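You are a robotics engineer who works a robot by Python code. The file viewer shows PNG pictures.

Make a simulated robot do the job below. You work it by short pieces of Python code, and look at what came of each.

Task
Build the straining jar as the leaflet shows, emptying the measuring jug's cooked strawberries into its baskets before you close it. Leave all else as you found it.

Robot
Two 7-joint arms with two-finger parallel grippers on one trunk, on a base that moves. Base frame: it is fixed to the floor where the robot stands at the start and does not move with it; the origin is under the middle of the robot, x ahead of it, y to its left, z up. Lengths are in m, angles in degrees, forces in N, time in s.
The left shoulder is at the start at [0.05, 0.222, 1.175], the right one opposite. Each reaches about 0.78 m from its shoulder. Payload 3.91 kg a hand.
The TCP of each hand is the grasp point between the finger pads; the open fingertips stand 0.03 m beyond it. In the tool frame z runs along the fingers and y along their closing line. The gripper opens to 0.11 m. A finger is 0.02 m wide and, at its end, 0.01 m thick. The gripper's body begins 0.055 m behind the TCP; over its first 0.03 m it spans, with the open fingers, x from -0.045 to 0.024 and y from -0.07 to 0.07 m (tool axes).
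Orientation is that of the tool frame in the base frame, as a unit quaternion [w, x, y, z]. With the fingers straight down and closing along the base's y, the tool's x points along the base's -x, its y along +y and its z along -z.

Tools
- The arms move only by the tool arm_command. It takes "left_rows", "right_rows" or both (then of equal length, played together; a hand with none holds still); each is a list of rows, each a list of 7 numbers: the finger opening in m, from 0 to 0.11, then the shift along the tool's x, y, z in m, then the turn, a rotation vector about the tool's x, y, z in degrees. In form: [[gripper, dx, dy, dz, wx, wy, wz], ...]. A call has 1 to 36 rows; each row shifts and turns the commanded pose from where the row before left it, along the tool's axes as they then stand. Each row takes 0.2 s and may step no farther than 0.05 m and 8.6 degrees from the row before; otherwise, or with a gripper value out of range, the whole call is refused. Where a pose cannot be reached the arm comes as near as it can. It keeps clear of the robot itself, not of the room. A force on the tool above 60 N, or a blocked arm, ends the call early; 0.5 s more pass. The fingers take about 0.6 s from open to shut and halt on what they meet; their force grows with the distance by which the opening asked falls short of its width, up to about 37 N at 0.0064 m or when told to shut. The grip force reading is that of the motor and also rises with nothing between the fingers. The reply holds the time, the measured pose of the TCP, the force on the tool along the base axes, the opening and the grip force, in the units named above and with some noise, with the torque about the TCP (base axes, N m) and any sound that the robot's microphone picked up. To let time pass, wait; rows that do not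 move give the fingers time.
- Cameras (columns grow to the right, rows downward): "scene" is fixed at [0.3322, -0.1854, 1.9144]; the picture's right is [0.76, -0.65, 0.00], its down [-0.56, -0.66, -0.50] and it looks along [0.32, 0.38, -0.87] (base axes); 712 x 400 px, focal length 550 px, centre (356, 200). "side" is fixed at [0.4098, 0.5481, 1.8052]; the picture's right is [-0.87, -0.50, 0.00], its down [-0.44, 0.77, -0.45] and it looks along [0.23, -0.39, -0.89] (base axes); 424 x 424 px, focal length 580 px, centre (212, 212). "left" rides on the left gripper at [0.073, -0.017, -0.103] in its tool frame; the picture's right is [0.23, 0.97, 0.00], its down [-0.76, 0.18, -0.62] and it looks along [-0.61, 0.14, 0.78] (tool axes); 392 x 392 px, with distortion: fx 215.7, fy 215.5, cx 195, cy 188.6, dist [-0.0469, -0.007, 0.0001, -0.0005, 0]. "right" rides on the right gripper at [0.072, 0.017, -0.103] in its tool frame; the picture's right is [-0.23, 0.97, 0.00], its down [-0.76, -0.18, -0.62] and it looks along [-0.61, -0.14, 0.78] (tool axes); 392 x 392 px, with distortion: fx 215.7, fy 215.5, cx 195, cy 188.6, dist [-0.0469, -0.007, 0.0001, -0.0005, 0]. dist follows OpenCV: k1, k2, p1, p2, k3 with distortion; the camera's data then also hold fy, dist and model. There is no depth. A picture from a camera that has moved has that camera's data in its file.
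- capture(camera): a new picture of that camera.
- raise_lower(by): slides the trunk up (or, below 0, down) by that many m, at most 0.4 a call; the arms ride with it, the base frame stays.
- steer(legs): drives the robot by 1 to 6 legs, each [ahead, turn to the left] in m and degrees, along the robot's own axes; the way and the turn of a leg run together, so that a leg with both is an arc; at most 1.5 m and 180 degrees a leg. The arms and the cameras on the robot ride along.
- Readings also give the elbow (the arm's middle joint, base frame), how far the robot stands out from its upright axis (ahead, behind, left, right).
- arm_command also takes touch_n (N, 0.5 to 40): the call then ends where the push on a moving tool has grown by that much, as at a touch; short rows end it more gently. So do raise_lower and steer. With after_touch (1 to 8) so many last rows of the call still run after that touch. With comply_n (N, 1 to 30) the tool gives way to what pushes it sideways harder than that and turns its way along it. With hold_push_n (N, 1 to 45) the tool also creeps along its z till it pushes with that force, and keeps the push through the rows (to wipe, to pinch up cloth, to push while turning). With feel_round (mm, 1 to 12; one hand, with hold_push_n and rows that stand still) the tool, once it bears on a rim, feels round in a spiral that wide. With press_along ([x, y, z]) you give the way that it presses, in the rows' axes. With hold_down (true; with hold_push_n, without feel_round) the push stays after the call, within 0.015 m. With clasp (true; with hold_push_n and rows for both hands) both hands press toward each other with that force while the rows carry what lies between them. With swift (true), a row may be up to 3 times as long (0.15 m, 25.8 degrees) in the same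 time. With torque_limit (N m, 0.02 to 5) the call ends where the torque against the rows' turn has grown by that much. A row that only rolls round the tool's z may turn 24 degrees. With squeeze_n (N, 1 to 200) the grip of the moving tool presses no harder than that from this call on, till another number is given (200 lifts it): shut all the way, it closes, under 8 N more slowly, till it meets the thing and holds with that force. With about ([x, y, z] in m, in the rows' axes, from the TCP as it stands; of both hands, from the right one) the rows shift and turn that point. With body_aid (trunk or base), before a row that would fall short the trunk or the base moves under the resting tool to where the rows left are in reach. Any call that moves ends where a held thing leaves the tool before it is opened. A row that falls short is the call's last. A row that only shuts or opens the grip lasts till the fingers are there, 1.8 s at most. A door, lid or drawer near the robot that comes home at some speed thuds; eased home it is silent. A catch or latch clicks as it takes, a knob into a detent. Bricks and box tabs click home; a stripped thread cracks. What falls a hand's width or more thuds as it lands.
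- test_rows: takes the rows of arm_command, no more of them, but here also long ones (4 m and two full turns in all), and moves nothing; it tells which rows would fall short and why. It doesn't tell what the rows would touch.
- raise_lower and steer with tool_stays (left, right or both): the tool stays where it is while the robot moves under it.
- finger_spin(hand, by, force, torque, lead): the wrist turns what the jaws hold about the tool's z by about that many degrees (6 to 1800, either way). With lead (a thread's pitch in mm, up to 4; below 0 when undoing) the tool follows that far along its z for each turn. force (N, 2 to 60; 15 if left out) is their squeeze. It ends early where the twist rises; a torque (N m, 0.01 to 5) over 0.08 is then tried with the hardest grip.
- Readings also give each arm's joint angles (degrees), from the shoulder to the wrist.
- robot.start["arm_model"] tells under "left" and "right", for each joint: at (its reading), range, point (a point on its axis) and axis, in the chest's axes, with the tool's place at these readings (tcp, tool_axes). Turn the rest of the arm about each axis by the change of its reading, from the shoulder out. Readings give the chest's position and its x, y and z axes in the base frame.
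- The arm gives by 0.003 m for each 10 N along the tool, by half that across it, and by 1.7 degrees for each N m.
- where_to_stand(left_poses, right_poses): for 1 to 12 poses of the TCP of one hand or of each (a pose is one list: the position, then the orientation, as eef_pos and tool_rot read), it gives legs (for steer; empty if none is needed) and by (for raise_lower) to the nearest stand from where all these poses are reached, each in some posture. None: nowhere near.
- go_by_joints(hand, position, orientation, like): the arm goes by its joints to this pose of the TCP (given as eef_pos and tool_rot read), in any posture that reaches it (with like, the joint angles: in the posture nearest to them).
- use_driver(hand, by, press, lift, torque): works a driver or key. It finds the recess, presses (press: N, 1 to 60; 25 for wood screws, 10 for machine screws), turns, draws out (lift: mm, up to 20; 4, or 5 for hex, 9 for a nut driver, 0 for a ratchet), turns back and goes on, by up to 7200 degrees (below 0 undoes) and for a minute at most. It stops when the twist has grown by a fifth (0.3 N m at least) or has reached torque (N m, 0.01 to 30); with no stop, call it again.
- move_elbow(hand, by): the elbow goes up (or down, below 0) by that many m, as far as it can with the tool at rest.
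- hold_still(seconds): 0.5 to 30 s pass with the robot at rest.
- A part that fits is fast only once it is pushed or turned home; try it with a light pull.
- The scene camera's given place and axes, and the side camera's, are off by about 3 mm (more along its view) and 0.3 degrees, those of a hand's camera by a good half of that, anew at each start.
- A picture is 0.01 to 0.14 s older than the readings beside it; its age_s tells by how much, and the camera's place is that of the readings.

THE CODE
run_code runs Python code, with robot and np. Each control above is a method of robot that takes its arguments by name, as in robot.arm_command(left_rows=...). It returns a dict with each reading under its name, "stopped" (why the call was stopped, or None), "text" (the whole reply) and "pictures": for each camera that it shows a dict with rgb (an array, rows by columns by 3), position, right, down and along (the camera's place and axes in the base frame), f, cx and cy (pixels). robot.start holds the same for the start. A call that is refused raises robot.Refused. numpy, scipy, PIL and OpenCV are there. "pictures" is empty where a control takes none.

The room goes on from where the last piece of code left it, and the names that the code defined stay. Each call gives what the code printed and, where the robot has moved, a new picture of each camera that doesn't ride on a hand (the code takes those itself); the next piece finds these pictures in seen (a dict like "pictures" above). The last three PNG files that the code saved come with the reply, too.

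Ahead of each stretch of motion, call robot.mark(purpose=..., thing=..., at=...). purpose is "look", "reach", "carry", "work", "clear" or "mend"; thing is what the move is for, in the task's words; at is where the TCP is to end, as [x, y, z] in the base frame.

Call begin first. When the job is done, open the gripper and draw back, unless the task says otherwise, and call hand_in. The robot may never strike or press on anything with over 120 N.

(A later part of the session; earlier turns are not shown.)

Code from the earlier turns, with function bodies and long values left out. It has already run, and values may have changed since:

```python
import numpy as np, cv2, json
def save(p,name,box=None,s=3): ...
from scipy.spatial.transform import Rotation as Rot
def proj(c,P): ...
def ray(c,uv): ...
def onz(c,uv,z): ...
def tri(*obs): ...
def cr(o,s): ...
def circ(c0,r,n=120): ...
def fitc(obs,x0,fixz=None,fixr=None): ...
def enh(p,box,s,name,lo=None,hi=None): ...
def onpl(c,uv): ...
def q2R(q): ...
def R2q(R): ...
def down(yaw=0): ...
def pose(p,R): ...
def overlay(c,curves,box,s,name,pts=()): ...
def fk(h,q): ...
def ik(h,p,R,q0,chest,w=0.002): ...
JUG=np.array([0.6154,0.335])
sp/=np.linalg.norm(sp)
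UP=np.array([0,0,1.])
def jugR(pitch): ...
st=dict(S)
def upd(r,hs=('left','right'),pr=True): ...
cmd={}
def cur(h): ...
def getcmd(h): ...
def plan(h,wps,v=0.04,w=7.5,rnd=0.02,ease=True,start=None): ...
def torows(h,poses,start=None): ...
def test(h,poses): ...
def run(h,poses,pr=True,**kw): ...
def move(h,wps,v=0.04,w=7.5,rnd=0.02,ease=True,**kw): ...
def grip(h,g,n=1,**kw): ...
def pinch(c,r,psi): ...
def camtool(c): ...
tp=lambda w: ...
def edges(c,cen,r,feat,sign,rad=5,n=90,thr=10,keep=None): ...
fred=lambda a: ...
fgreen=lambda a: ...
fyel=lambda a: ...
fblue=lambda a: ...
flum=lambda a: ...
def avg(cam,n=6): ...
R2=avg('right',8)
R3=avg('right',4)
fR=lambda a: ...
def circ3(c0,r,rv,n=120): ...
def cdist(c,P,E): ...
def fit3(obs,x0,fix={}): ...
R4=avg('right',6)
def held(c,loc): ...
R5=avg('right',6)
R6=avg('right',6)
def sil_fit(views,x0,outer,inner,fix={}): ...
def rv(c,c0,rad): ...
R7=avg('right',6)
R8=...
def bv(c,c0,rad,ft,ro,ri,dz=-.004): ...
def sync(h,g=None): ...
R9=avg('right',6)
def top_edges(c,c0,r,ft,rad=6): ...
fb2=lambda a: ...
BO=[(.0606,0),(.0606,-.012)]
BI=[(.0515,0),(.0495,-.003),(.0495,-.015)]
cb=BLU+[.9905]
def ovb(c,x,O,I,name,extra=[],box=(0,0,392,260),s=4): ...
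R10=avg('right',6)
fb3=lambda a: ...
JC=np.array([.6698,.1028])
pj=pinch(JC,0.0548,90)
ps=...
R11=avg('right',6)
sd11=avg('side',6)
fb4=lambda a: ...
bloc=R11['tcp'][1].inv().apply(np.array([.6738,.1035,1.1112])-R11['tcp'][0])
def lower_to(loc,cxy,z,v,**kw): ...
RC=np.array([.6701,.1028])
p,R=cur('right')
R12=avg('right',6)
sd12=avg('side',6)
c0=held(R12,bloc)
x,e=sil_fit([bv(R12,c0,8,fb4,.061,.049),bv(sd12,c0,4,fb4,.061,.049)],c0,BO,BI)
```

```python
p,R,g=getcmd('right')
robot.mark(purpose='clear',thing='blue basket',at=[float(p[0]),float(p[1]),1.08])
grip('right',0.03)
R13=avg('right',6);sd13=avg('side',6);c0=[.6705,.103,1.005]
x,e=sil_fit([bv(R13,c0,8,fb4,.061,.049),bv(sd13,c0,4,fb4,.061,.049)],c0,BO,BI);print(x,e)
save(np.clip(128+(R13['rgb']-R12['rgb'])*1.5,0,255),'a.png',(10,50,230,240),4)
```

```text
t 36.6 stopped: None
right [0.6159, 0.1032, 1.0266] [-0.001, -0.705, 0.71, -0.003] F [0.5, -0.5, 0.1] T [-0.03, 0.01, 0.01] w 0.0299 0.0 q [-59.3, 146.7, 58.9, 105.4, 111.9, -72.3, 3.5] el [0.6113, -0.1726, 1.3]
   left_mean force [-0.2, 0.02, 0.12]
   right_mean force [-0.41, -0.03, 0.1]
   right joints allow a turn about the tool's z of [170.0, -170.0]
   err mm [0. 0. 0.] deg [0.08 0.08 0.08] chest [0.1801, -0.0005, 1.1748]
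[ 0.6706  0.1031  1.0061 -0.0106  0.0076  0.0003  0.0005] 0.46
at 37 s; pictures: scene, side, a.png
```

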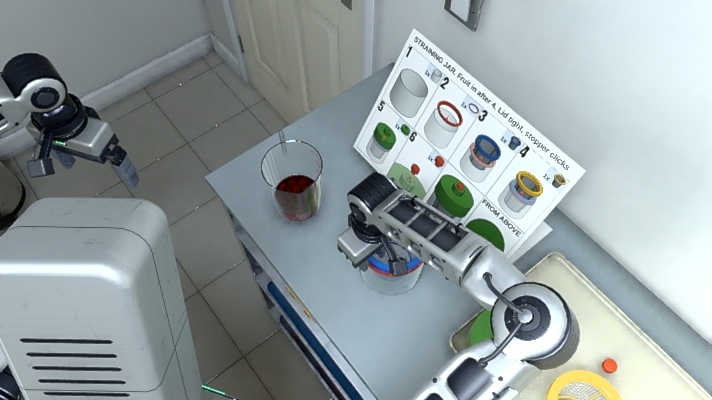

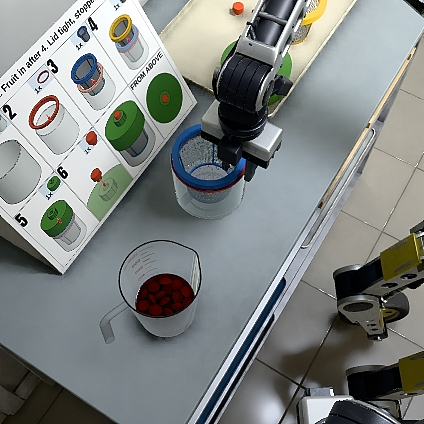

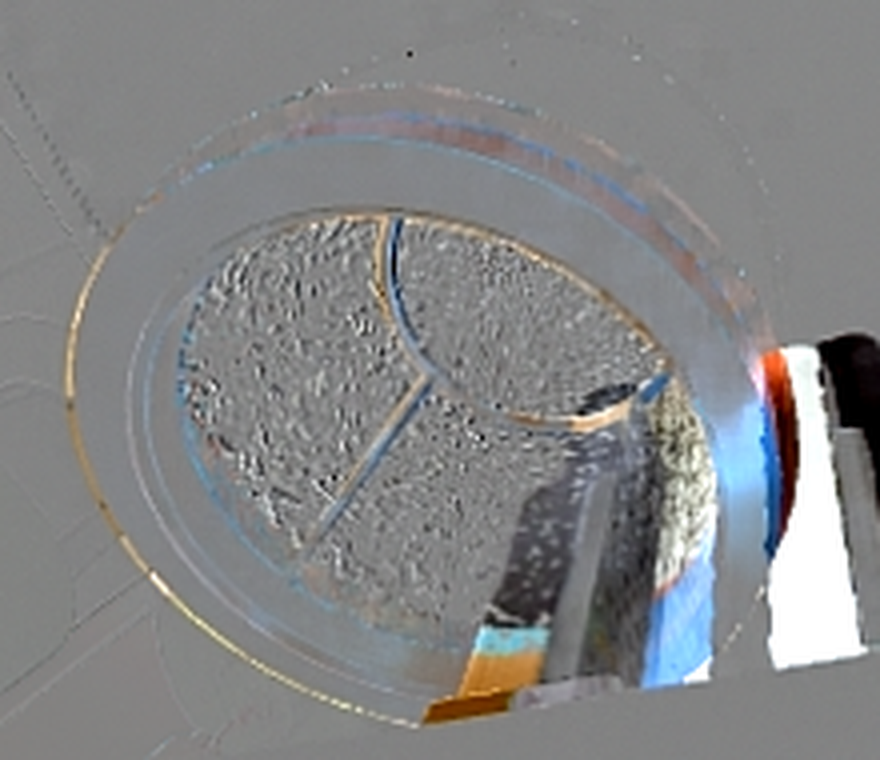

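```python
YEL=[.7105,-.310];py=pinch(YEL,0.052,90)
sync('right');p,R,g=getcmd('right')
ps=plan('right',[(p+[0,0,0.05],None,None),(np.r_[py+[0,0.01],1.08],down(90),0.038),(np.r_[py,1.035],down(90),0.038)],rnd=0.015)
t=test('right',ps)
if 'every row' in t['text']:
    robot.mark(purpose='reach',thing='yellow basket',at=[float(py[0]),float(py[1]),1.003])
    run('right',ps);R14=avg('right',6);sc14=avg('scene',4);sd14=avg('side',4)
    print('blue by fixed',sil_fit([bv(sc14,c0,4,fb4,.061,.049),bv(sd14,c0,4,fb4,.061,.049)],c0,BO,BI))
    YO=[(.0605,0),(.0605,-.012)];YI=[(.0465,0),(.0445,-.003),(.0445,-.015)];cy=YEL+[.982]
    fy2=lambda a:np.clip(fyel(a),18,50)*3
    x,e=sil_fit([bv(R14,cy,7,fy2,.0605,.044)],cy,YO,YI,{5:0,3:0,4:0});print(x,e);ovb(R14,x,YO,YI,'a.png',s=3)
    save(sd14,'b.png',(160,105,260,230),6)
```

```text
15 rows: every row is in reach
t 40.1 stopped: None
right [0.6581, -0.3114, 1.0357] [0.0, 0.709, -0.705, -0.002] F [0.5, 0.0, -0.1] T [-0.01, -0.01, -0.04] w 0.0388 0.1 q [-53.8, 68.5, 75.1, 113.0, 85.7, -112.5, -56.6] el [0.4274, -0.443, 1.1166]
   right joints allow a turn about the tool's z of [220.0, -110.0]
   err mm [-0.4 -1.4  0.7] deg [0.16 0.16 0.32] chest [0.1809, -0.0006, 1.1752]
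blue by fixed (array([ 0.6701,  0.1034,  1.0075,  0.0123, -0.0077,  0.0004, -0.0002]), 0.27)
[ 0.7102 -0.3081  0.9853  0.      0.      0.      0.0005] 0.3
at 40 s; pictures: scene, side, a.png, b.png
```

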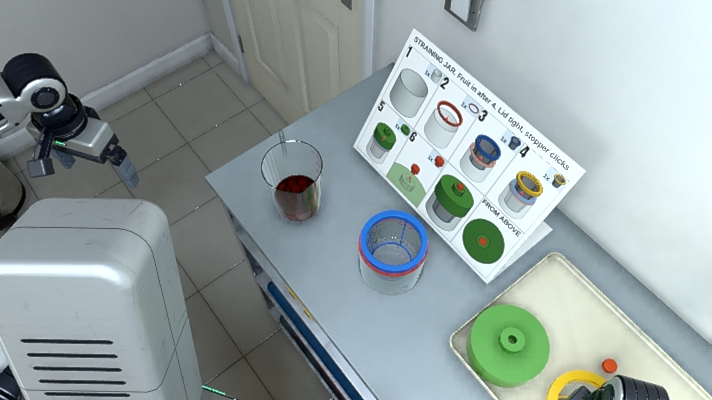

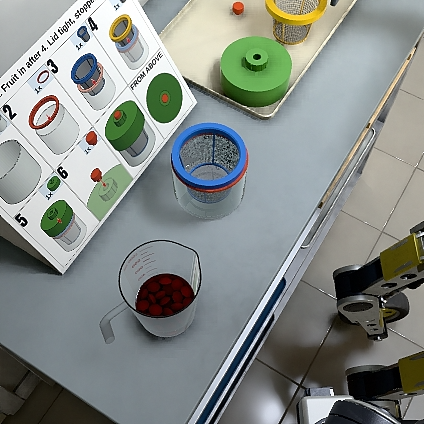

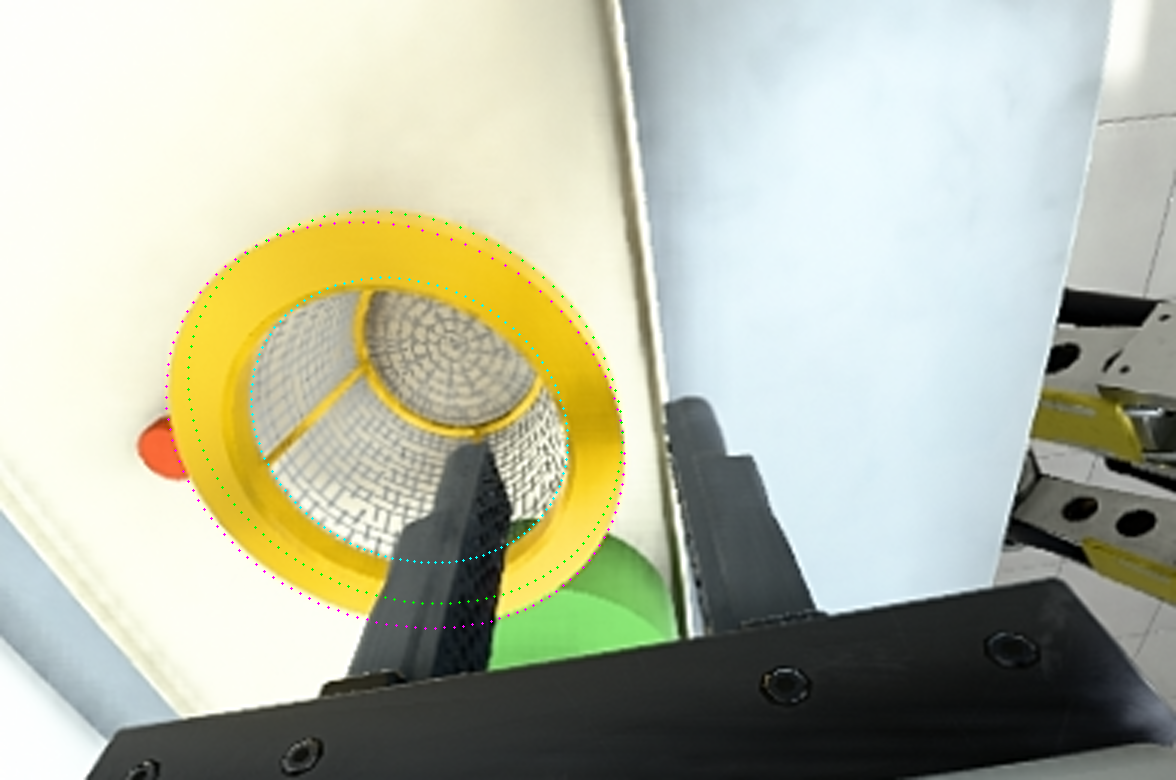

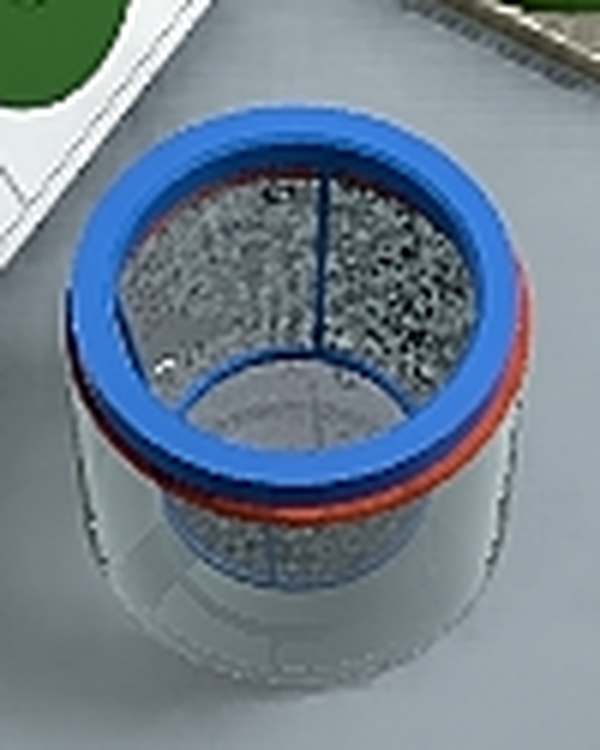

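```python
py=pinch([.7103,-.3092],0.052,90)
sync('right');move('right',[(np.r_[py,1.004],down(90),0.034)],v=0.014)
grip('right',0.0)
if 0.012<st['right_gripper_width']<0.02:
    pj=pinch([.6703,.1031],0.0525,90)
    sync('right');p,R,g=getcmd('right')
    ps=plan('right',[(p+[0,0.0,0.06],None,None),(p+[-0.005,0.06,0.135],None,None),(np.r_[pj+[0,-0.06],1.155],down(90),None),(np.r_[pj,1.142],down(90),None)],v=0.032)
    t=test('right',ps)
    if 'every row' in t['text']:
        robot.mark(purpose='carry',thing='yellow basket into the blue basket',at=[float(pj[0]),float(pj[1]),1.04])
        run('right',ps)
        R15=avg('right',6);sd15=avg('side',6);c0=held(R15,[0,-.0525,.021])
        x,e=sil_fit([bv(R15,c0,8,fy2,.0605,.044),bv(sd15,c0,4,fy2,.0605,.044)],c0,YO,YI);print(c0,x,e)
        ovb(R15,x,YO,YI,'a.png',[circ([.6705,.1031,1.006],.0606)],s=3);ovb(sd15,x,YO,YI,'b.png',box=(150,70,280,230),s=5)
```

```text
t 41.5 stopped: None
right [0.6603, -0.3083, 1.0029] [-0.001, -0.706, 0.708, -0.003] F [-0.7, -0.5, 0.0] T [0.02, 0.01, -0.03] w 0.0332 0.1 q [-54.9, 66.7, 69.9, 114.4, 82.5, -106.8, -56.1] el [0.4187, -0.4444, 1.1116]
   right joints allow a turn about the tool's z of [230.0, -110.0]
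   err mm [ 2.   0.9 -1.1] deg [-0.32 -0.16 -0.16] chest [0.181, -0.0006, 1.1752]
t 42.6 stopped: None
right [0.6603, -0.3083, 1.0031] [-0.001, -0.706, 0.708, -0.003] F [-0.6, -0.2, 0.4] T [0.0, 0.01, 0.01] w 0.0152 30.1 q [-54.9, 66.7, 69.9, 114.4, 82.5, -106.9, -56.1] el [0.4187, -0.4444, 1.1116]
   left_mean force [-0.09, 0.06, 0.02]
   right_mean force [0.11, -0.29, -0.16]
   right joints allow a turn about the tool's z of [230.0, -110.0]
   err mm [ 2.   0.9 -0.9] deg [-0.32 -0.16 -0.16] chest [0.181, -0.0006, 1.1752]
18 rows: right hand would fall short: row 5, 6 (row 5: joint 1, 6 at its end (1 is at the shoulder); short by 0.03 m and 0.0 degrees; another posture of the arm reaches the last pose; with body_aid the robot looks for a place from which the rows are in reach)
at 43 s; pictures: scene, side
```

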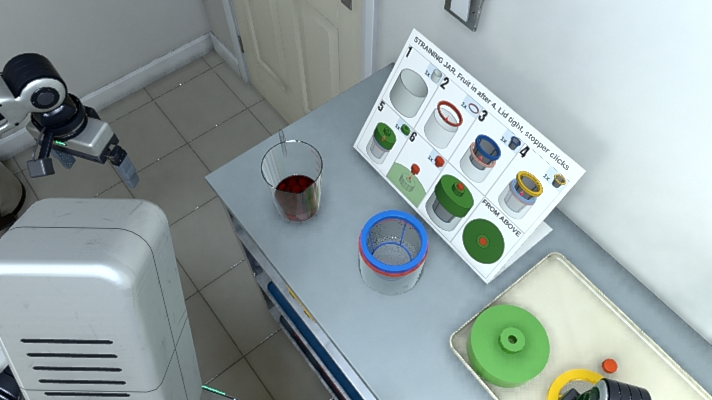

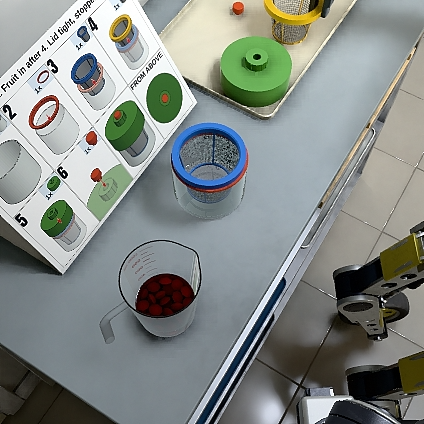

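```python
def leanR(psi,deg,az=0):
    ax=np.array([np.sin(np.radians(az)),-np.cos(np.radians(az)),0]);return Rot.from_rotvec(ax*np.radians(deg))*down(psi)
ok=False
for ln in (0,5,10):
    ps=plan('right',[(p+[0.002,0.003,0.05],leanR(90,ln*.5),None),([0.67,-0.27,1.092],leanR(90,ln),None),([0.655,-0.15,1.12],leanR(90,ln*.6),None),([0.63,-0.04,1.155],down(90),None),(np.r_[pj,1.142],down(90),None)],v=0.03,rnd=0.012)
    if 'every row' in test('right',ps)['text']: ok=True;break
print(ln,[q[0].round(3).tolist() for q in ps])
if ok:
    robot.mark(purpose='carry',thing='yellow basket into the blue basket',at=[float(pj[0]),float(pj[1]),1.04])
    run('right',ps)
    R15=avg('right',6);sd15=avg('side',6);c0=held(R15,[0,-.0525,.021])
    x,e=sil_fit([bv(R15,c0,8,fy2,.0605,.044),bv(sd15,c0,4,fy2,.0605,.044)],c0,YO,YI);print(c0,x,e)
    ovb(R15,x,YO,YI,'a.png',[circ([.6705,.1031,1.006],.0606)],s=3);ovb(sd15,x,YO,YI,'b.png',box=(150,70,280,230),s=5)
```

```text
19 rows: every row is in reach
0 [[0.661, -0.308, 1.014], [0.662, -0.306, 1.036], [0.664, -0.297, 1.061], [0.668, -0.279, 1.081], [0.668, -0.256, 1.095], [0.665, -0.229, 1.102], [0.661, -0.201, 1.108], [0.658, -0.174, 1.114], [0.654, -0.147, 1.121], [0.648, -0.121, 1.129], [0.642, -0.094, 1.138], [0.636, -0.068, 1.146], [0.631, -0.041, 1.153], [0.628, -0.014, 1.153], [0.625, 0.015, 1.15], [0.623, 0.043, 1.147], [0.621, 0.071, 1.145], [0.619, 0.092, 1.143], [0.618, 0.103, 1.142]]
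t 46.9 stopped: None
right [0.6158, 0.1008, 1.1436] [-0.002, 0.708, -0.706, -0.002] F [-0.4, -0.5, 0.4] T [-0.01, 0.05, 0.02] w 0.0151 30.5 q [-52.3, 145.3, 70.2, 98.3, 120.4, -88.9, -0.9] el [0.5958, -0.1866, 1.3275]
   right joints allow a turn about the tool's z of [170.0, -170.0]
   err mm [-2.  -2.3  1.6] deg [ 0.32 -0.    0.16] chest [0.1788, 0.0001, 1.1752]
[0.66829962 0.10106732 1.12260076] [ 0.6687  0.1021  1.1241  0.0167 -0.0022  0.0009  0.0013] 0.39
at 47 s; pictures: scene, side, a.png, b.png
```

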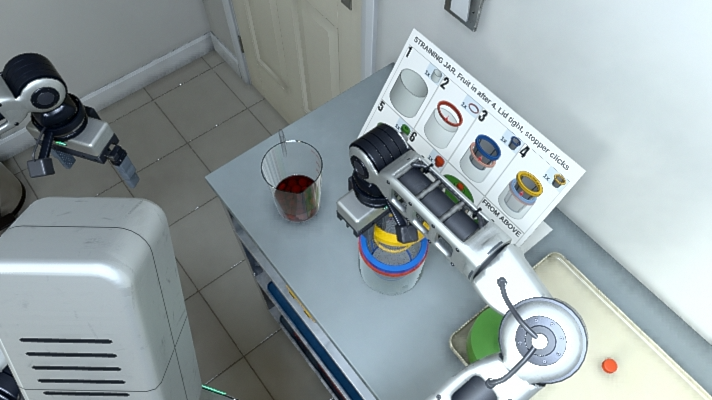

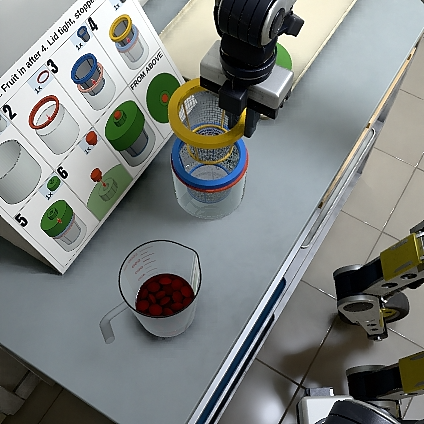

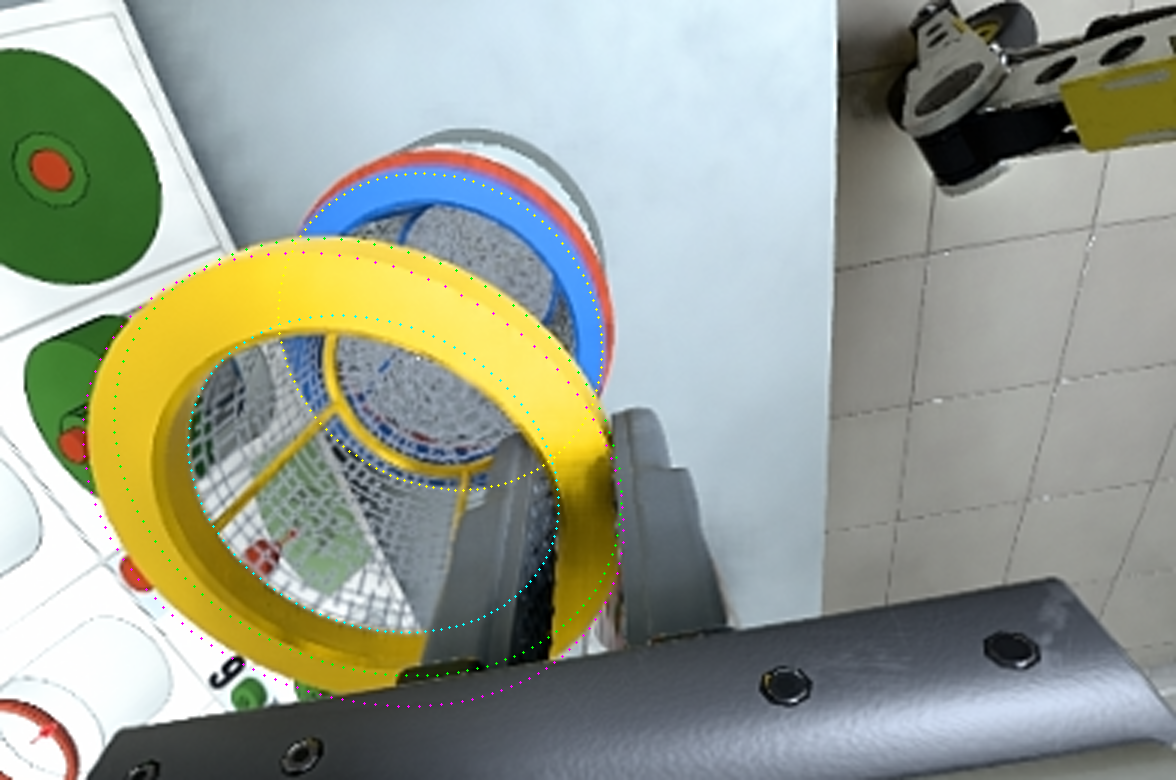

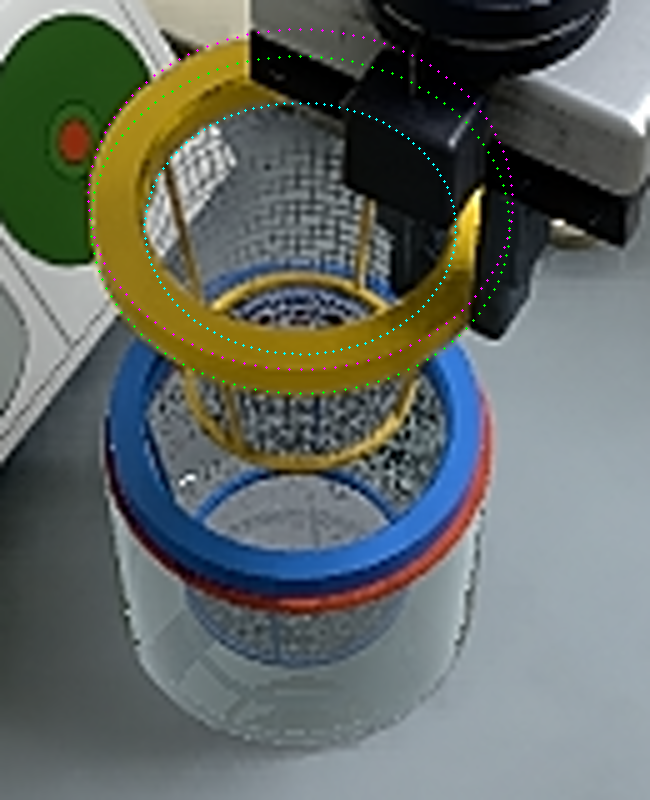

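```python
print(np.array([camtool(c)['position'] for c in (R2,R3,R4,R5,R6,R7,R8,R9,R10,R11,R12,R13,R14,R15)]).round(4))
sync('right');p,R,g=getcmd('right')
d=np.array([.6703-.6686,.1031-.1019,0])
move('right',[(p+d+[0,0,-0.04],None,None),(p+d+[0,0,-0.088],None,None)],v=0.02,rnd=0.006)
R16=avg('right',6);sd16=avg('side',6);c0=held(R16,[0,-.0525,.020])
x,e=sil_fit([bv(R16,c0,8,fy2,.0605,.044),bv(sd16,c0,4,fy2,.0605,.044)],c0,YO,YI);print(c0,x,e)
d=np.r_[np.array([.6704,.1031])-x[:2],0];print(d)
if np.linalg.norm(d)<0.004:
    p,R,g=getcmd('right')
    move('right',[(p+d+[0,0,-0.006],None,None),(p+d+[0,0,-0.022],None,None)],v=0.0022,rnd=0.001,ease=False,touch_n=2.5)
    R17=avg('right',6);sd17=avg('side',6);c0=held(R17,[0,-.0525,.020])
    x,e=sil_fit([bv(R17,c0,8,fy2,.0605,.044),bv(sd17,c0,4,fy2,.0605,.044)],c0,YO,YI);print(c0,x,e)
    save(R17,'a.png',(0,0,392,260),3);save(sd17,'b.png',(160,105,260,230),6)
```

```text
[[ 0.0725  0.0174 -0.104 ]
 [ 0.0733  0.017  -0.1025]
 [ 0.0727  0.0188 -0.1035]
 [ 0.0719  0.0173 -0.1036]
 [ 0.0733  0.0168 -0.1047]
 [ 0.0724  0.0177 -0.1042]
 [ 0.0718  0.0172 -0.1027]
 [ 0.0706  0.018  -0.1027]
 [ 0.0707  0.0179 -0.1027]
 [ 0.0733  0.0164 -0.104 ]
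 [ 0.073   0.0179 -0.1026]
 [ 0.0729  0.0182 -0.1026]
 [ 0.0711  0.0162 -0.1025]
 [ 0.0727  0.018  -0.1028]]
t 48.7 stopped: None
right [0.6174, 0.1054, 1.0549] [-0.002, 0.708, -0.706, -0.002] F [0.9, -0.5, -0.1] T [0.0, 0.03, -0.06] w 0.0151 30.8 q [-60.3, 145.0, 65.1, 103.8, 112.1, -78.1, 2.4] el [0.6116, -0.1818, 1.2926]
   right joints allow a turn about the tool's z of [170.0, -170.0]
   err mm [-0.1  3.4 -0.7] deg [-0. -0.  0.] chest [0.1788, 0.0001, 1.1749]
[0.66989963 0.10566167 1.03490074] [ 0.6704  0.1076  1.0365  0.0153 -0.0104  0.0003  0.0007] 0.41
[ 0.     -0.0045  0.    ]
at 49 s; pictures: scene, side
```

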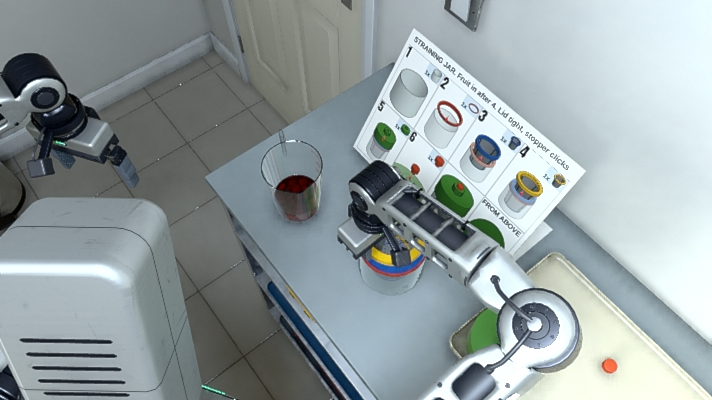

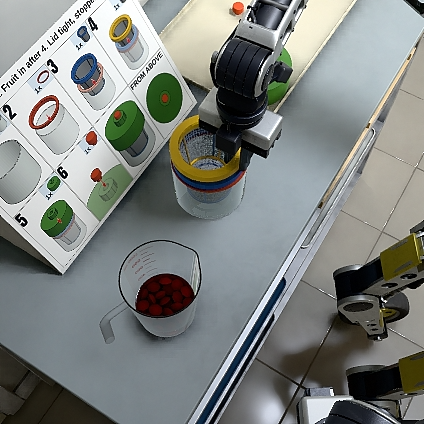

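```python
ovb(R16,x,YO,YI,'a.png',[circ([.6705,.1031,1.005],.0606),circ([.6703,.1028,.992],.0645)],box=(0,30,260,240),s=5)
save(np.concatenate([sd16['rgb'][105:230,160:260],np.clip(128+(sd16['rgb']-sd15['rgb'])*2,0,255)[105:230,160:260]],1),'b.png',None,6)
print(sil_fit([bv(sd16,c0,4,fy2,.0605,.044)],c0,YO,YI,{2:1.036,3:0,4:0}),sil_fit([bv(R16,c0,8,fy2,.0605,.044)],c0,YO,YI,{2:1.036,3:0,4:0}))
```

```text
(array([0.6706, 0.107 , 1.036 , 0.    , 0.    , 0.0012, 0.0007]), 0.28) (array([0.6706, 0.1081, 1.036 , 0.    , 0.    , 0.0005, 0.0012]), 0.46)
at 49 s; pictures: a.png, b.png
```

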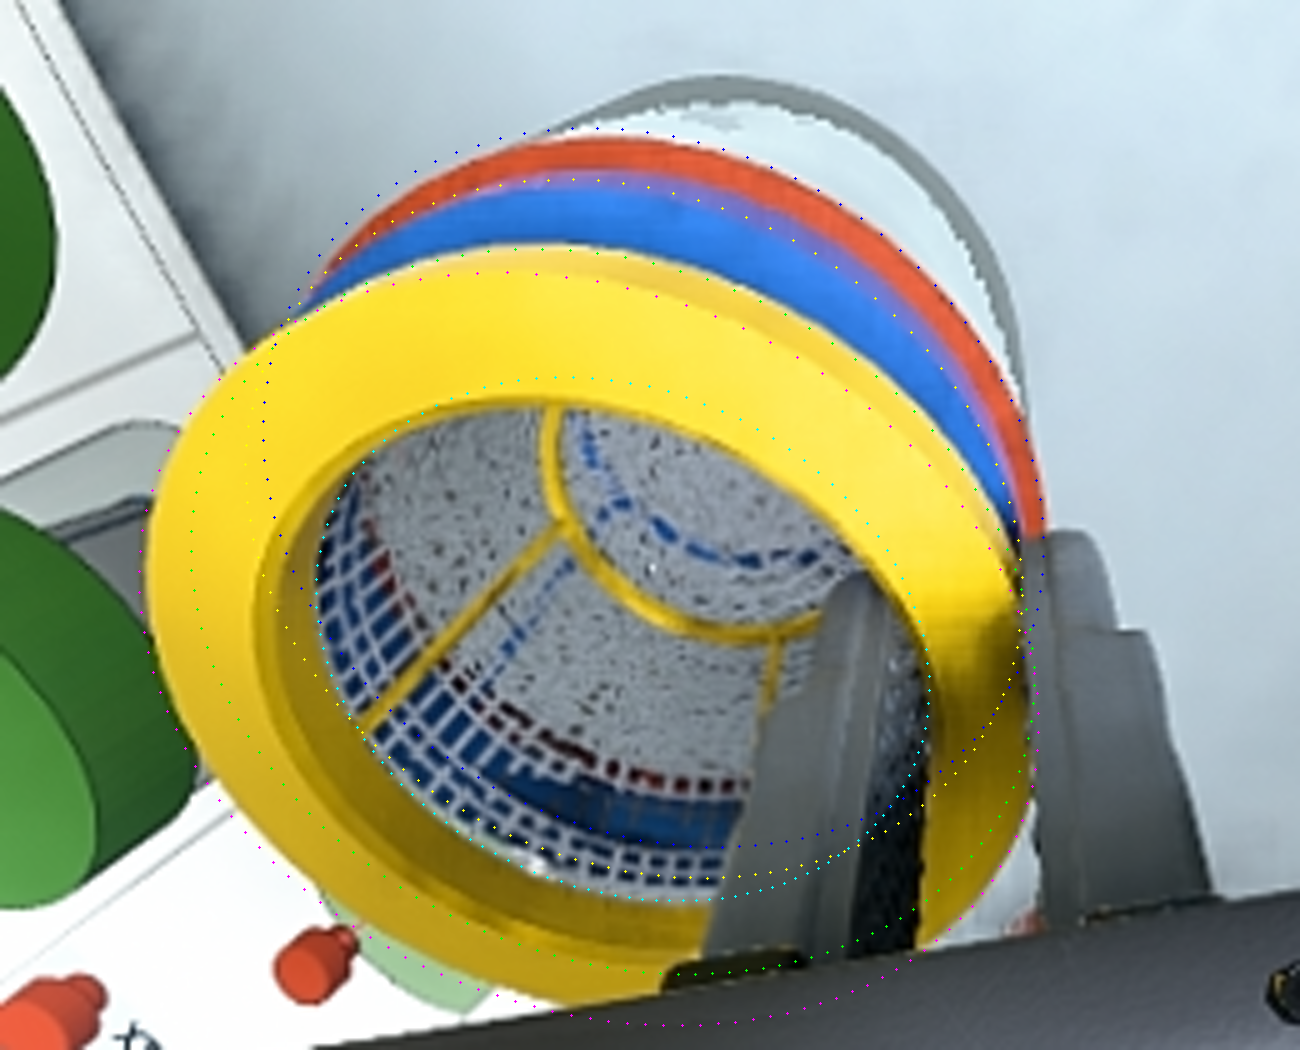

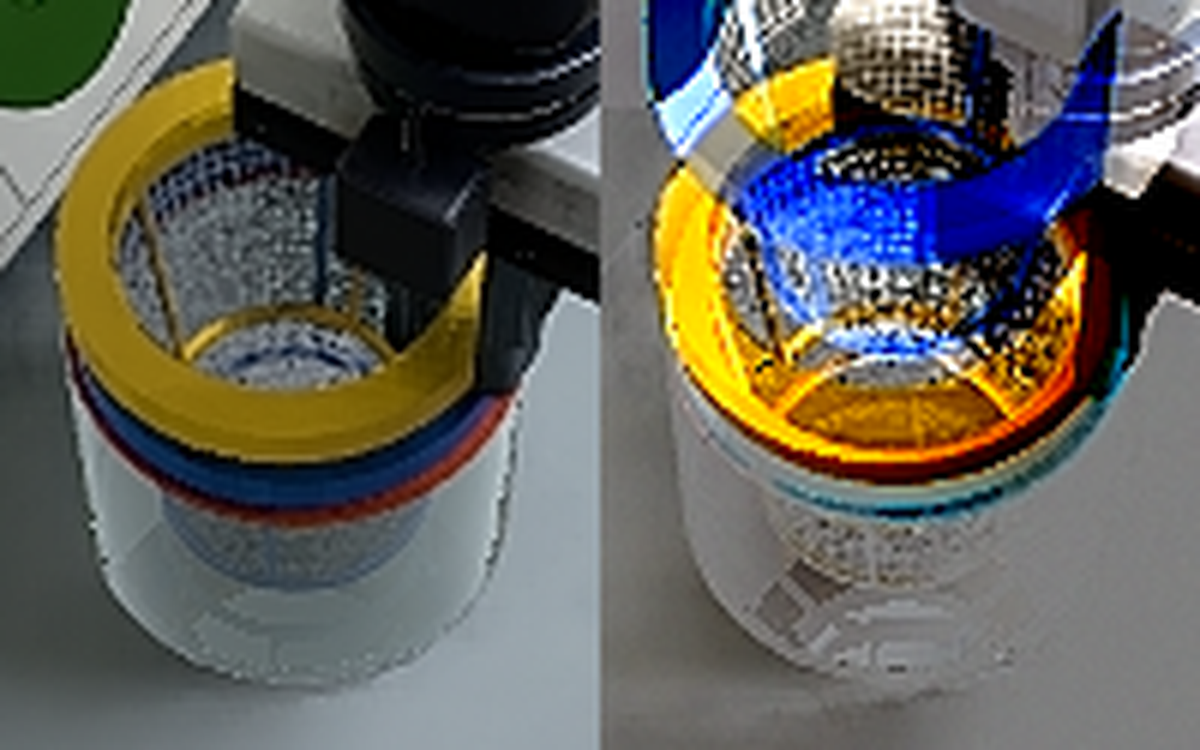

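```python
d=np.array([-0.0005,-0.0032,0]);p,R,g=getcmd('right')
move('right',[(p+d+[0,0,-0.006],None,None),(p+d+[0,0,-0.023],None,None)],v=0.0022,rnd=0.001,ease=False,touch_n=2.5)
R17=avg('right',6);sd17=avg('side',6);c0=held(R17,[0,-.0525,.020])
x,e=sil_fit([bv(R17,c0,8,fy2,.0605,.044),bv(sd17,c0,4,fy2,.0605,.044)],c0,YO,YI);print(c0,x,e)
save(R17,'a.png',(0,0,392,260),3);save(sd17,'b.png',(160,105,260,230),6)
```

```text
t 51.2 stopped: stopped in row 10 (right hand): the force on the tool changed by as much as was asked; the commanded pose now lies on the row's line, as far along as the tool got
right [0.6177, 0.1003, 1.0378] [-0.002, 0.709, -0.705, -0.001] F [-0.5, 0.7, 0.1] T [-0.04, 0.01, 0.01] w 0.0151 30.8 q [-61.2, 144.2, 63.7, 105.3, 110.4, -76.2, 2.9] el [0.6128, -0.1822, 1.2895]
   right joints allow a turn about the tool's z of [170.0, -170.0]
   stopped in row 10 (right hand) the force on the tool changed by as much as was asked; the commanded pose now lies on the row's line, as far along as the tool got
   err mm [0.7 1.5 5.2] deg [-0.08 -0.08  0.16] chest [0.1788, 0.0001, 1.1748]
[0.67022716 0.10068181 1.01787509] [ 0.673   0.1018  1.0203 -0.0031 -0.0211  0.0009  0.0009] 0.73
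at 51 s; pictures: scene, side, a.png, b.png
```

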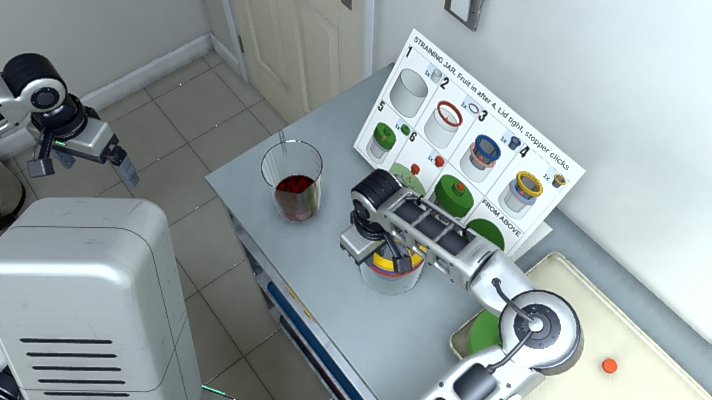

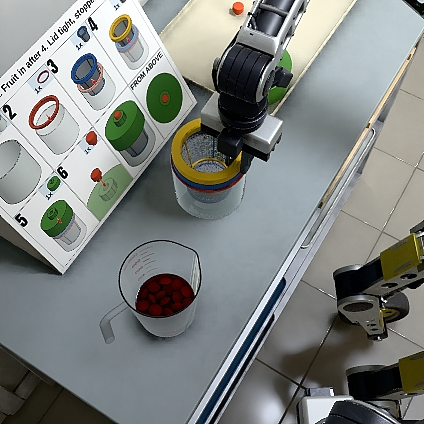

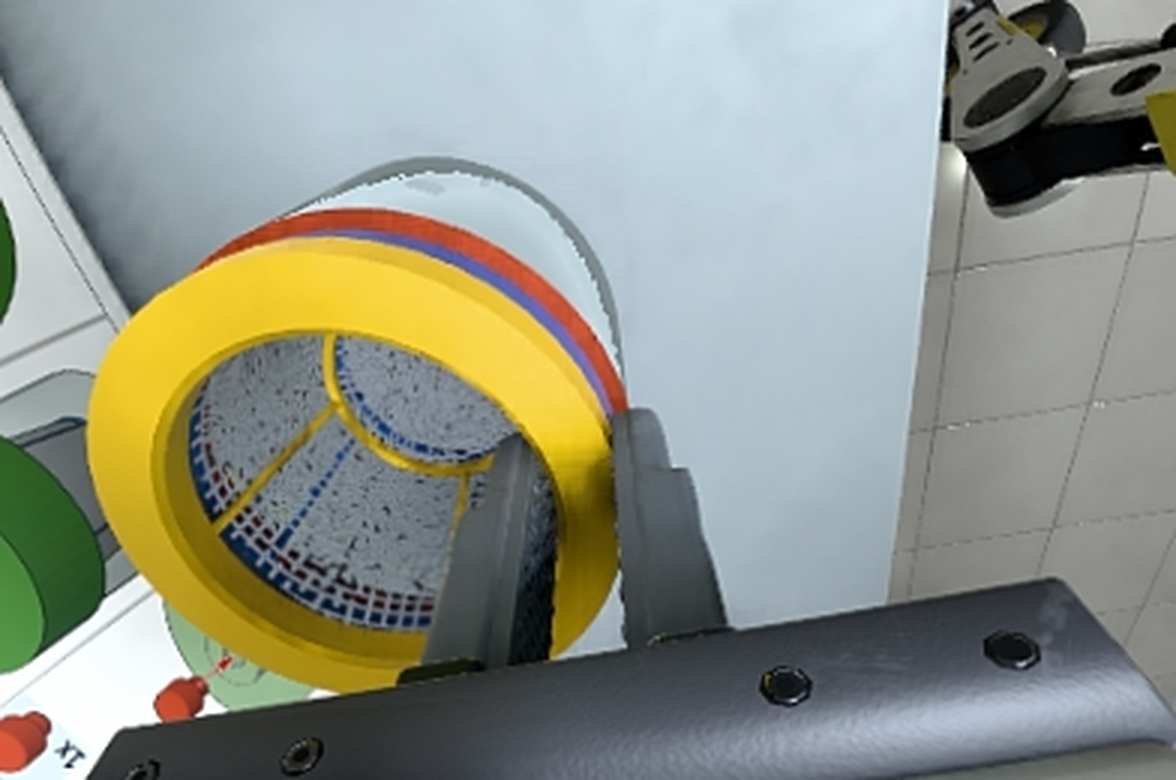

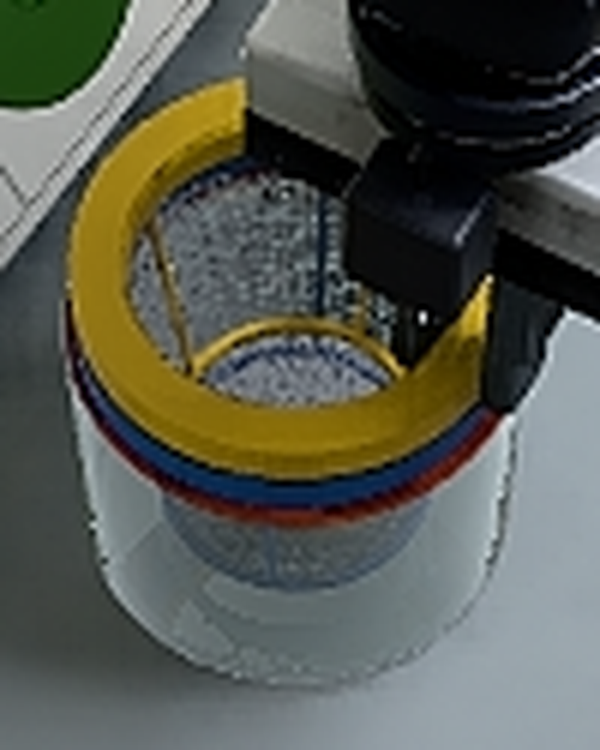

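```python
p,R,g=getcmd('right')
robot.mark(purpose='clear',thing='yellow basket',at=[float(p[0]),float(p[1]),1.09])
grip('right',0.036)
R18=avg('right',6);sd18=avg('side',6);c0=[.671,.102,1.019]
print(sil_fit([bv(R18,c0,8,fy2,.0605,.044)],c0,YO,YI,{5:0.0005}),sil_fit([bv(R17,c0,8,fy2,.0605,.044)],c0,YO,YI,{5:0.0005}),sil_fit([bv(sd18,c0,4,fy2,.0605,.044)],c0,YO,YI,{2:1.019,3:0,4:0}))
save(np.clip(128+(R18['rgb']-R17['rgb'])*1.5,0,255),'a.png',(10,50,230,240),4)
```

```text
t 51.7 stopped: None
right [0.6177, 0.1003, 1.0377] [-0.002, 0.709, -0.705, -0.001] F [-0.2, -1.1, 0.0] T [-0.03, 0.02, 0.0] w 0.0362 0.1 q [-61.2, 144.3, 63.7, 105.3, 110.4, -76.2, 2.9] el [0.6128, -0.1822, 1.2895]
   left_mean force [0.31, 0.06, 0.02]
   right_mean force [0.08, -0.05, 0.33]
   right joints allow a turn about the tool's z of [170.0, -170.0]
   err mm [ 0.   0.  -0.1] deg [0. 0. 0.] chest [0.1788, 0.0001, 1.1748]
(array([ 0.6728,  0.1013,  1.0211, -0.0127, -0.0084,  0.0005,  0.0008]), 0.45) (array([ 0.6728,  0.1013,  1.0212, -0.0044, -0.0065,  0.0005,  0.0009]), 0.55) (array([0.6714, 0.1017, 1.019 , 0.    , 0.    , 0.0014, 0.0007]), 0.23)
at 52 s; pictures: scene, side, a.png
```

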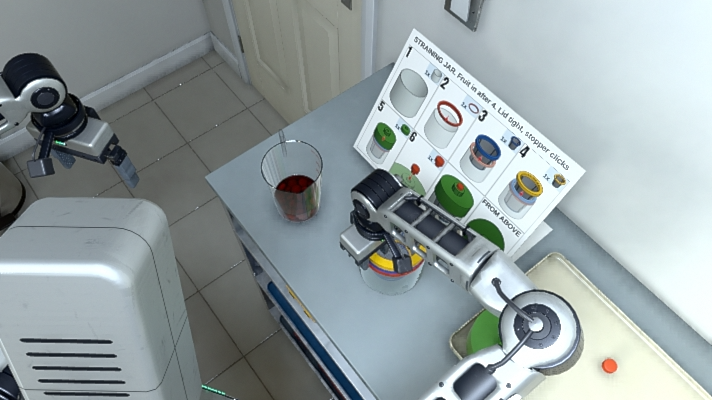

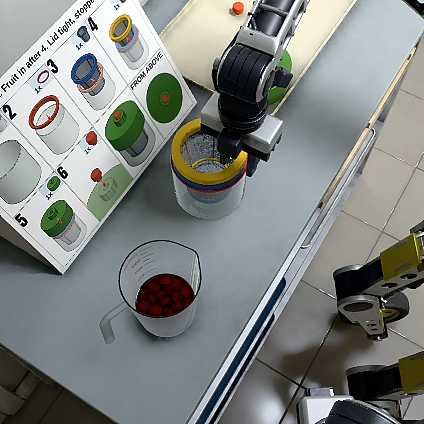

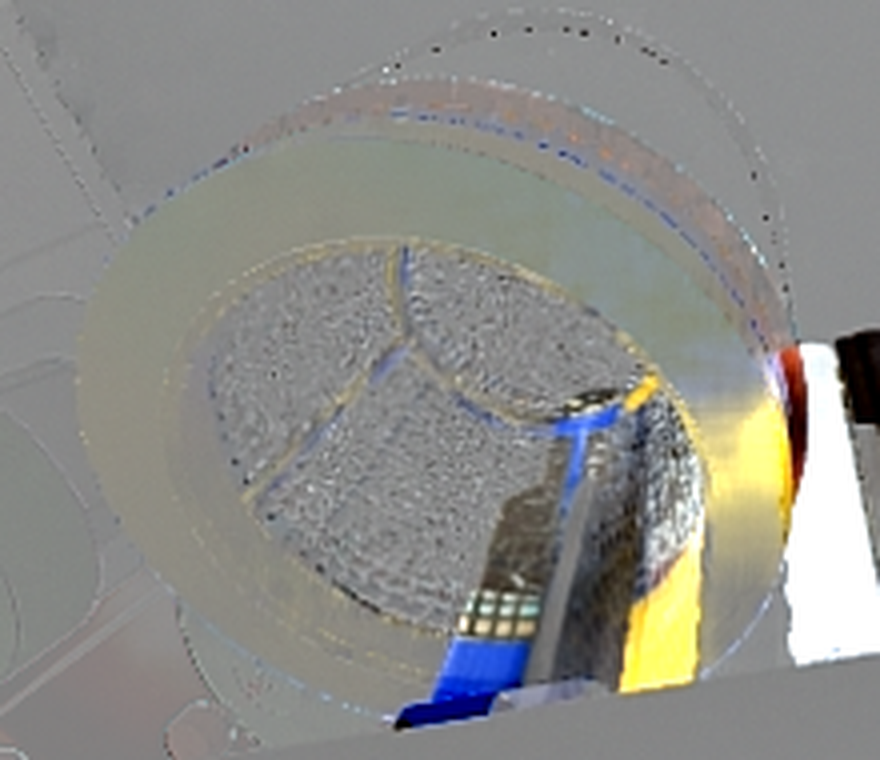

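```python
def chest(): return np.array(st['chest position']),Rot.from_matrix(np.array(st['chest axes']).T)
Rg=jugR(15);zg=Rg.apply([0,0,1]);pg=np.r_[JUG,0.933]-0.012*zg;ppre=pg-0.10*zg
print(pg,ppre)
q0=np.array(st['left_joint angles'])
for like in ([18,7,-10,92,68,-53,124],[20,20,-20,110,80,-40,120],[30,35,-50,110,100,-30,110]):
    q1,e,el=ik('left',ppre,Rg,np.array(like,float),chest());print(q1.round(0),e,el.round(2))
q1,e,el=ik('left',ppre,Rg,np.array([20,20,-20,110,80,-40,120.]),chest())
cp,cR=chest();fkp=[]
for s in np.linspace(0,1,9):
    t,Rm,pts,_=fk('left',q0+(q1-q0)*s);Rw=cR*Rot.from_matrix(Rm);fkp.append((cR.apply(t)+cp,Rw));print(round(s,2),fkp[-1][0].round(3),'z',Rw.apply([0,0,1]).round(2),'x',Rw.apply([1,0,0]).round(2),'wrist',(cR.apply(pts[5])+cp).round(2))
```

```text
[0.60467836 0.33940457 0.93610583] [0.51533134 0.37610929 0.96198773]
[  8.  18.   1. 110.  74. -62. 132.] 1.41600711826337e-06 [0.11 0.33 0.9 ]
[ 10.  33. -11. 110.  82. -47. 136.] 2.228486984899062e-06 [0.08 0.38 0.93]
[ 25.  55. -41. 110. 100. -22. 135.] 3.519937605269443e-05 [0.06 0.47 1.02]
0.0 [0.334 0.466 1.166] z [-0. -0. -1.] x [-0.85 -0.52  0.  ] wrist [0.33 0.47 1.36]
0.12 [0.323 0.502 1.137] z [ 0.16 -0.06 -0.99] x [-0.63 -0.78 -0.06] wrist [0.29 0.51 1.32]
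0.25 [0.319 0.527 1.1  ] z [ 0.31 -0.11 -0.94] x [-0.36 -0.93 -0.01] wrist [0.26 0.55 1.28]
0.38 [0.325 0.538 1.058] z [ 0.45 -0.15 -0.88] x [-0.09 -0.99  0.12] wrist [0.24 0.57 1.23]
0.5 [0.343 0.534 1.017] z [ 0.58 -0.19 -0.79] x [ 0.12 -0.94  0.32] wrist [0.23 0.57 1.17]
0.62 [0.373 0.515 0.981] z [ 0.69 -0.24 -0.69] x [ 0.26 -0.81  0.53] wrist [0.24 0.56 1.11]
0.75 [0.415 0.481 0.957] z [ 0.78 -0.28 -0.57] x [ 0.31 -0.61  0.73] wrist [0.27 0.53 1.06]
0.88 [0.464 0.434 0.949] z [ 0.85 -0.32 -0.42] x [ 0.3  -0.36  0.88] wrist [0.3  0.5  1.03]
1.0 [0.515 0.376 0.962] z [ 0.89 -0.37 -0.26] x [ 0.24 -0.1   0.97] wrist [0.35 0.45 1.01]
at 52 s; pictures: none, as the robot has not moved
```

```python
cmd['left']=cur('left')+(0.11,)
wl=[(fkp[i][0]+[0,0,dz],fkp[i][1],None) for i,dz in((2,0),(4,0.01),(5,0.02),(6,0.025),(7,0.02))]+[(ppre,Rg,None)]
pl=plan('left',wl,v=0.035,w=7.8,rnd=0.02)
LID=[.7148,-.158]
sync('right');p,R,g=getcmd('right')
prr=plan('right',[(p+[0,0,0.05],None,None),([0.70,-0.13,1.085],down(115),0.06),(LID+[1.02],down(120),0.065)],v=0.025,rnd=0.015)
def pad(a,b):
    n=max(len(a),len(b));return a+[a[-1]]*(n-len(a)),b+[b[-1]]*(n-len(b))
print(len(pl),len(prr));pl,prr=pad(pl,prr)
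def test2(pl,prr):
    t=robot.test_rows(left_rows=torows('left',pl),right_rows=torows('right',prr));print(len(pl),t['text']);return t
def run2(pl,prr,**kw):
    r=upd(robot.arm_command(left_rows=torows('left',pl),right_rows=torows('right',prr),**kw))
    for h,ps in(('left',pl),('right',prr)):
        cmd[h]=cur(h)+(ps[-1][2],) if r['stopped'] else ps[-1]
        p,R=cur(h);print(h,'err mm',((p-ps[-1][0])*1000).round(1),'deg',np.degrees((R*ps[-1][1].inv()).as_rotvec()).round(2))
    return r
test2(pl,prr)
# whole pour, coarse, after the swing
AX=np.cross(UP,sp);lip0=np.r_[JUG,1.039]+0.065*sp
def jugpose(lip,t): 
    T=Rot.from_rotvec(AX*np.radians(t));return (np.array(lip)+T.apply(pg-lip0),T*Rg,0.0)
LT=np.array([.6715,.1018,0])-0.018*sp
seq=pl[1::2]+[pl[-1],(pg,Rg,0.11),jugpose(lip0+[0,0,.05],0)]+[jugpose(LT+[0,0,z]-b*sp,t) for t,z,b in[(30,1.08,.06),(60,1.052,0),(80,1.04,0),(100,1.032,0),(120,1.032,0),(140,1.032,0)]]
test('left',seq);
```

```text
21 17
21 left hand would fall short: row 18, 19, 20, 21 (row 18: joint 1, 5 at its end (1 is at the shoulder); short by 0.029 m and 7.0 degrees; another posture of the arm reaches the last pose; with body_aid the robot looks for a place from which the rows are in reach)
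19 rows: left hand would fall short: row 19 (row 19: the arm would meet the other arm; short by 0.04 m and 18.0 degrees; the last pose is in reach with the trunk moved by 0.05 m; with body_aid the robot looks for a place from which the rows are in reach)
at 52 s; pictures: scene, side
```

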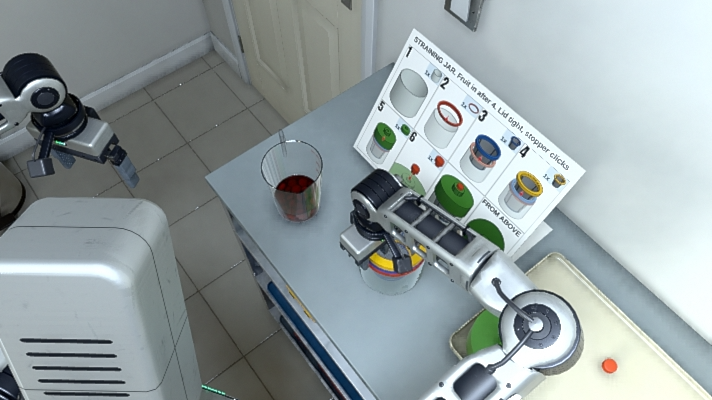

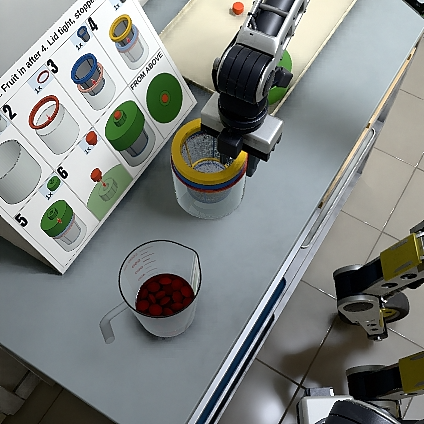

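```python
prr=plan('right',[(p+[0,0,0.05],None,None),([0.70,-0.13,1.085],down(115),0.06),(LID+[1.02],down(120),0.065)],v=0.035,rnd=0.015)
if 'every row' in test('right',prr)['text']:
    robot.mark(purpose='reach',thing='green lid',at=LID+[1.02]);run('right',prr)
    sc19=avg('scene',6);sd19=avg('side',6);R19=avg('right',6);c0=[.671,.102,1.019]
    print('yellow by fixed',sil_fit([bv(sc19,c0,4,fy2,.0605,.044),bv(sd19,c0,4,fy2,.0605,.044)],c0,YO,YI))
    robot.mark(purpose='reach',thing='measuring jug',at=[float(v) for v in pg])
    upd(robot.go_by_joints(hand='left',position=[float(v) for v in ppre],orientation=R2q(Rg),like=[10,30,-8,110,80,-50,135]),('left',))
    cmd['left']=(ppre,Rg,0.11)
    L2=avg('left',6)
    jugc=lambda:[circ(np.r_[JUG,z],.045+.0135*(z-.89)/.149) for z in(.89,.933,1.039)]
    overlay(L2,jugc(),(0,0,392,260),4,'a.png')
```

```text
13 rows: every row is in reach
t 54.7 stopped: None
right [0.7113, -0.1598, 1.0215] [0.0, 0.865, -0.502, -0.001] F [-0.1, -0.1, -0.1] T [0.01, -0.04, 0.0] w 0.0644 0.0 q [-46.4, 98.4, 49.0, 108.1, 96.3, -90.6, -64.1] el [0.535, -0.3858, 1.2083]
   right joints allow a turn about the tool's z of [230.0, -100.0]
   err mm [-3.5 -1.8  1.5] deg [ 0.06  0.1  -0.26] chest [0.1788, 0.0, 1.1747]
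yellow by fixed (array([ 0.6708,  0.1016,  1.0198,  0.0201, -0.0115,  0.0012,  0.0003]), 0.3)
t 58.0 stopped: None
left [0.515, 0.3754, 0.9611] [0.118, 0.778, -0.156, 0.597] F [-0.9, -0.1, -1.1] T [0.01, 0.0, 0.04] w 0.1099 0.1 q [13.2, 43.1, -21.1, 109.5, 88.4, -36.7, 136.9] el [0.0628, 0.418, 0.961]
at 58 s; pictures: scene, side, a.png
```

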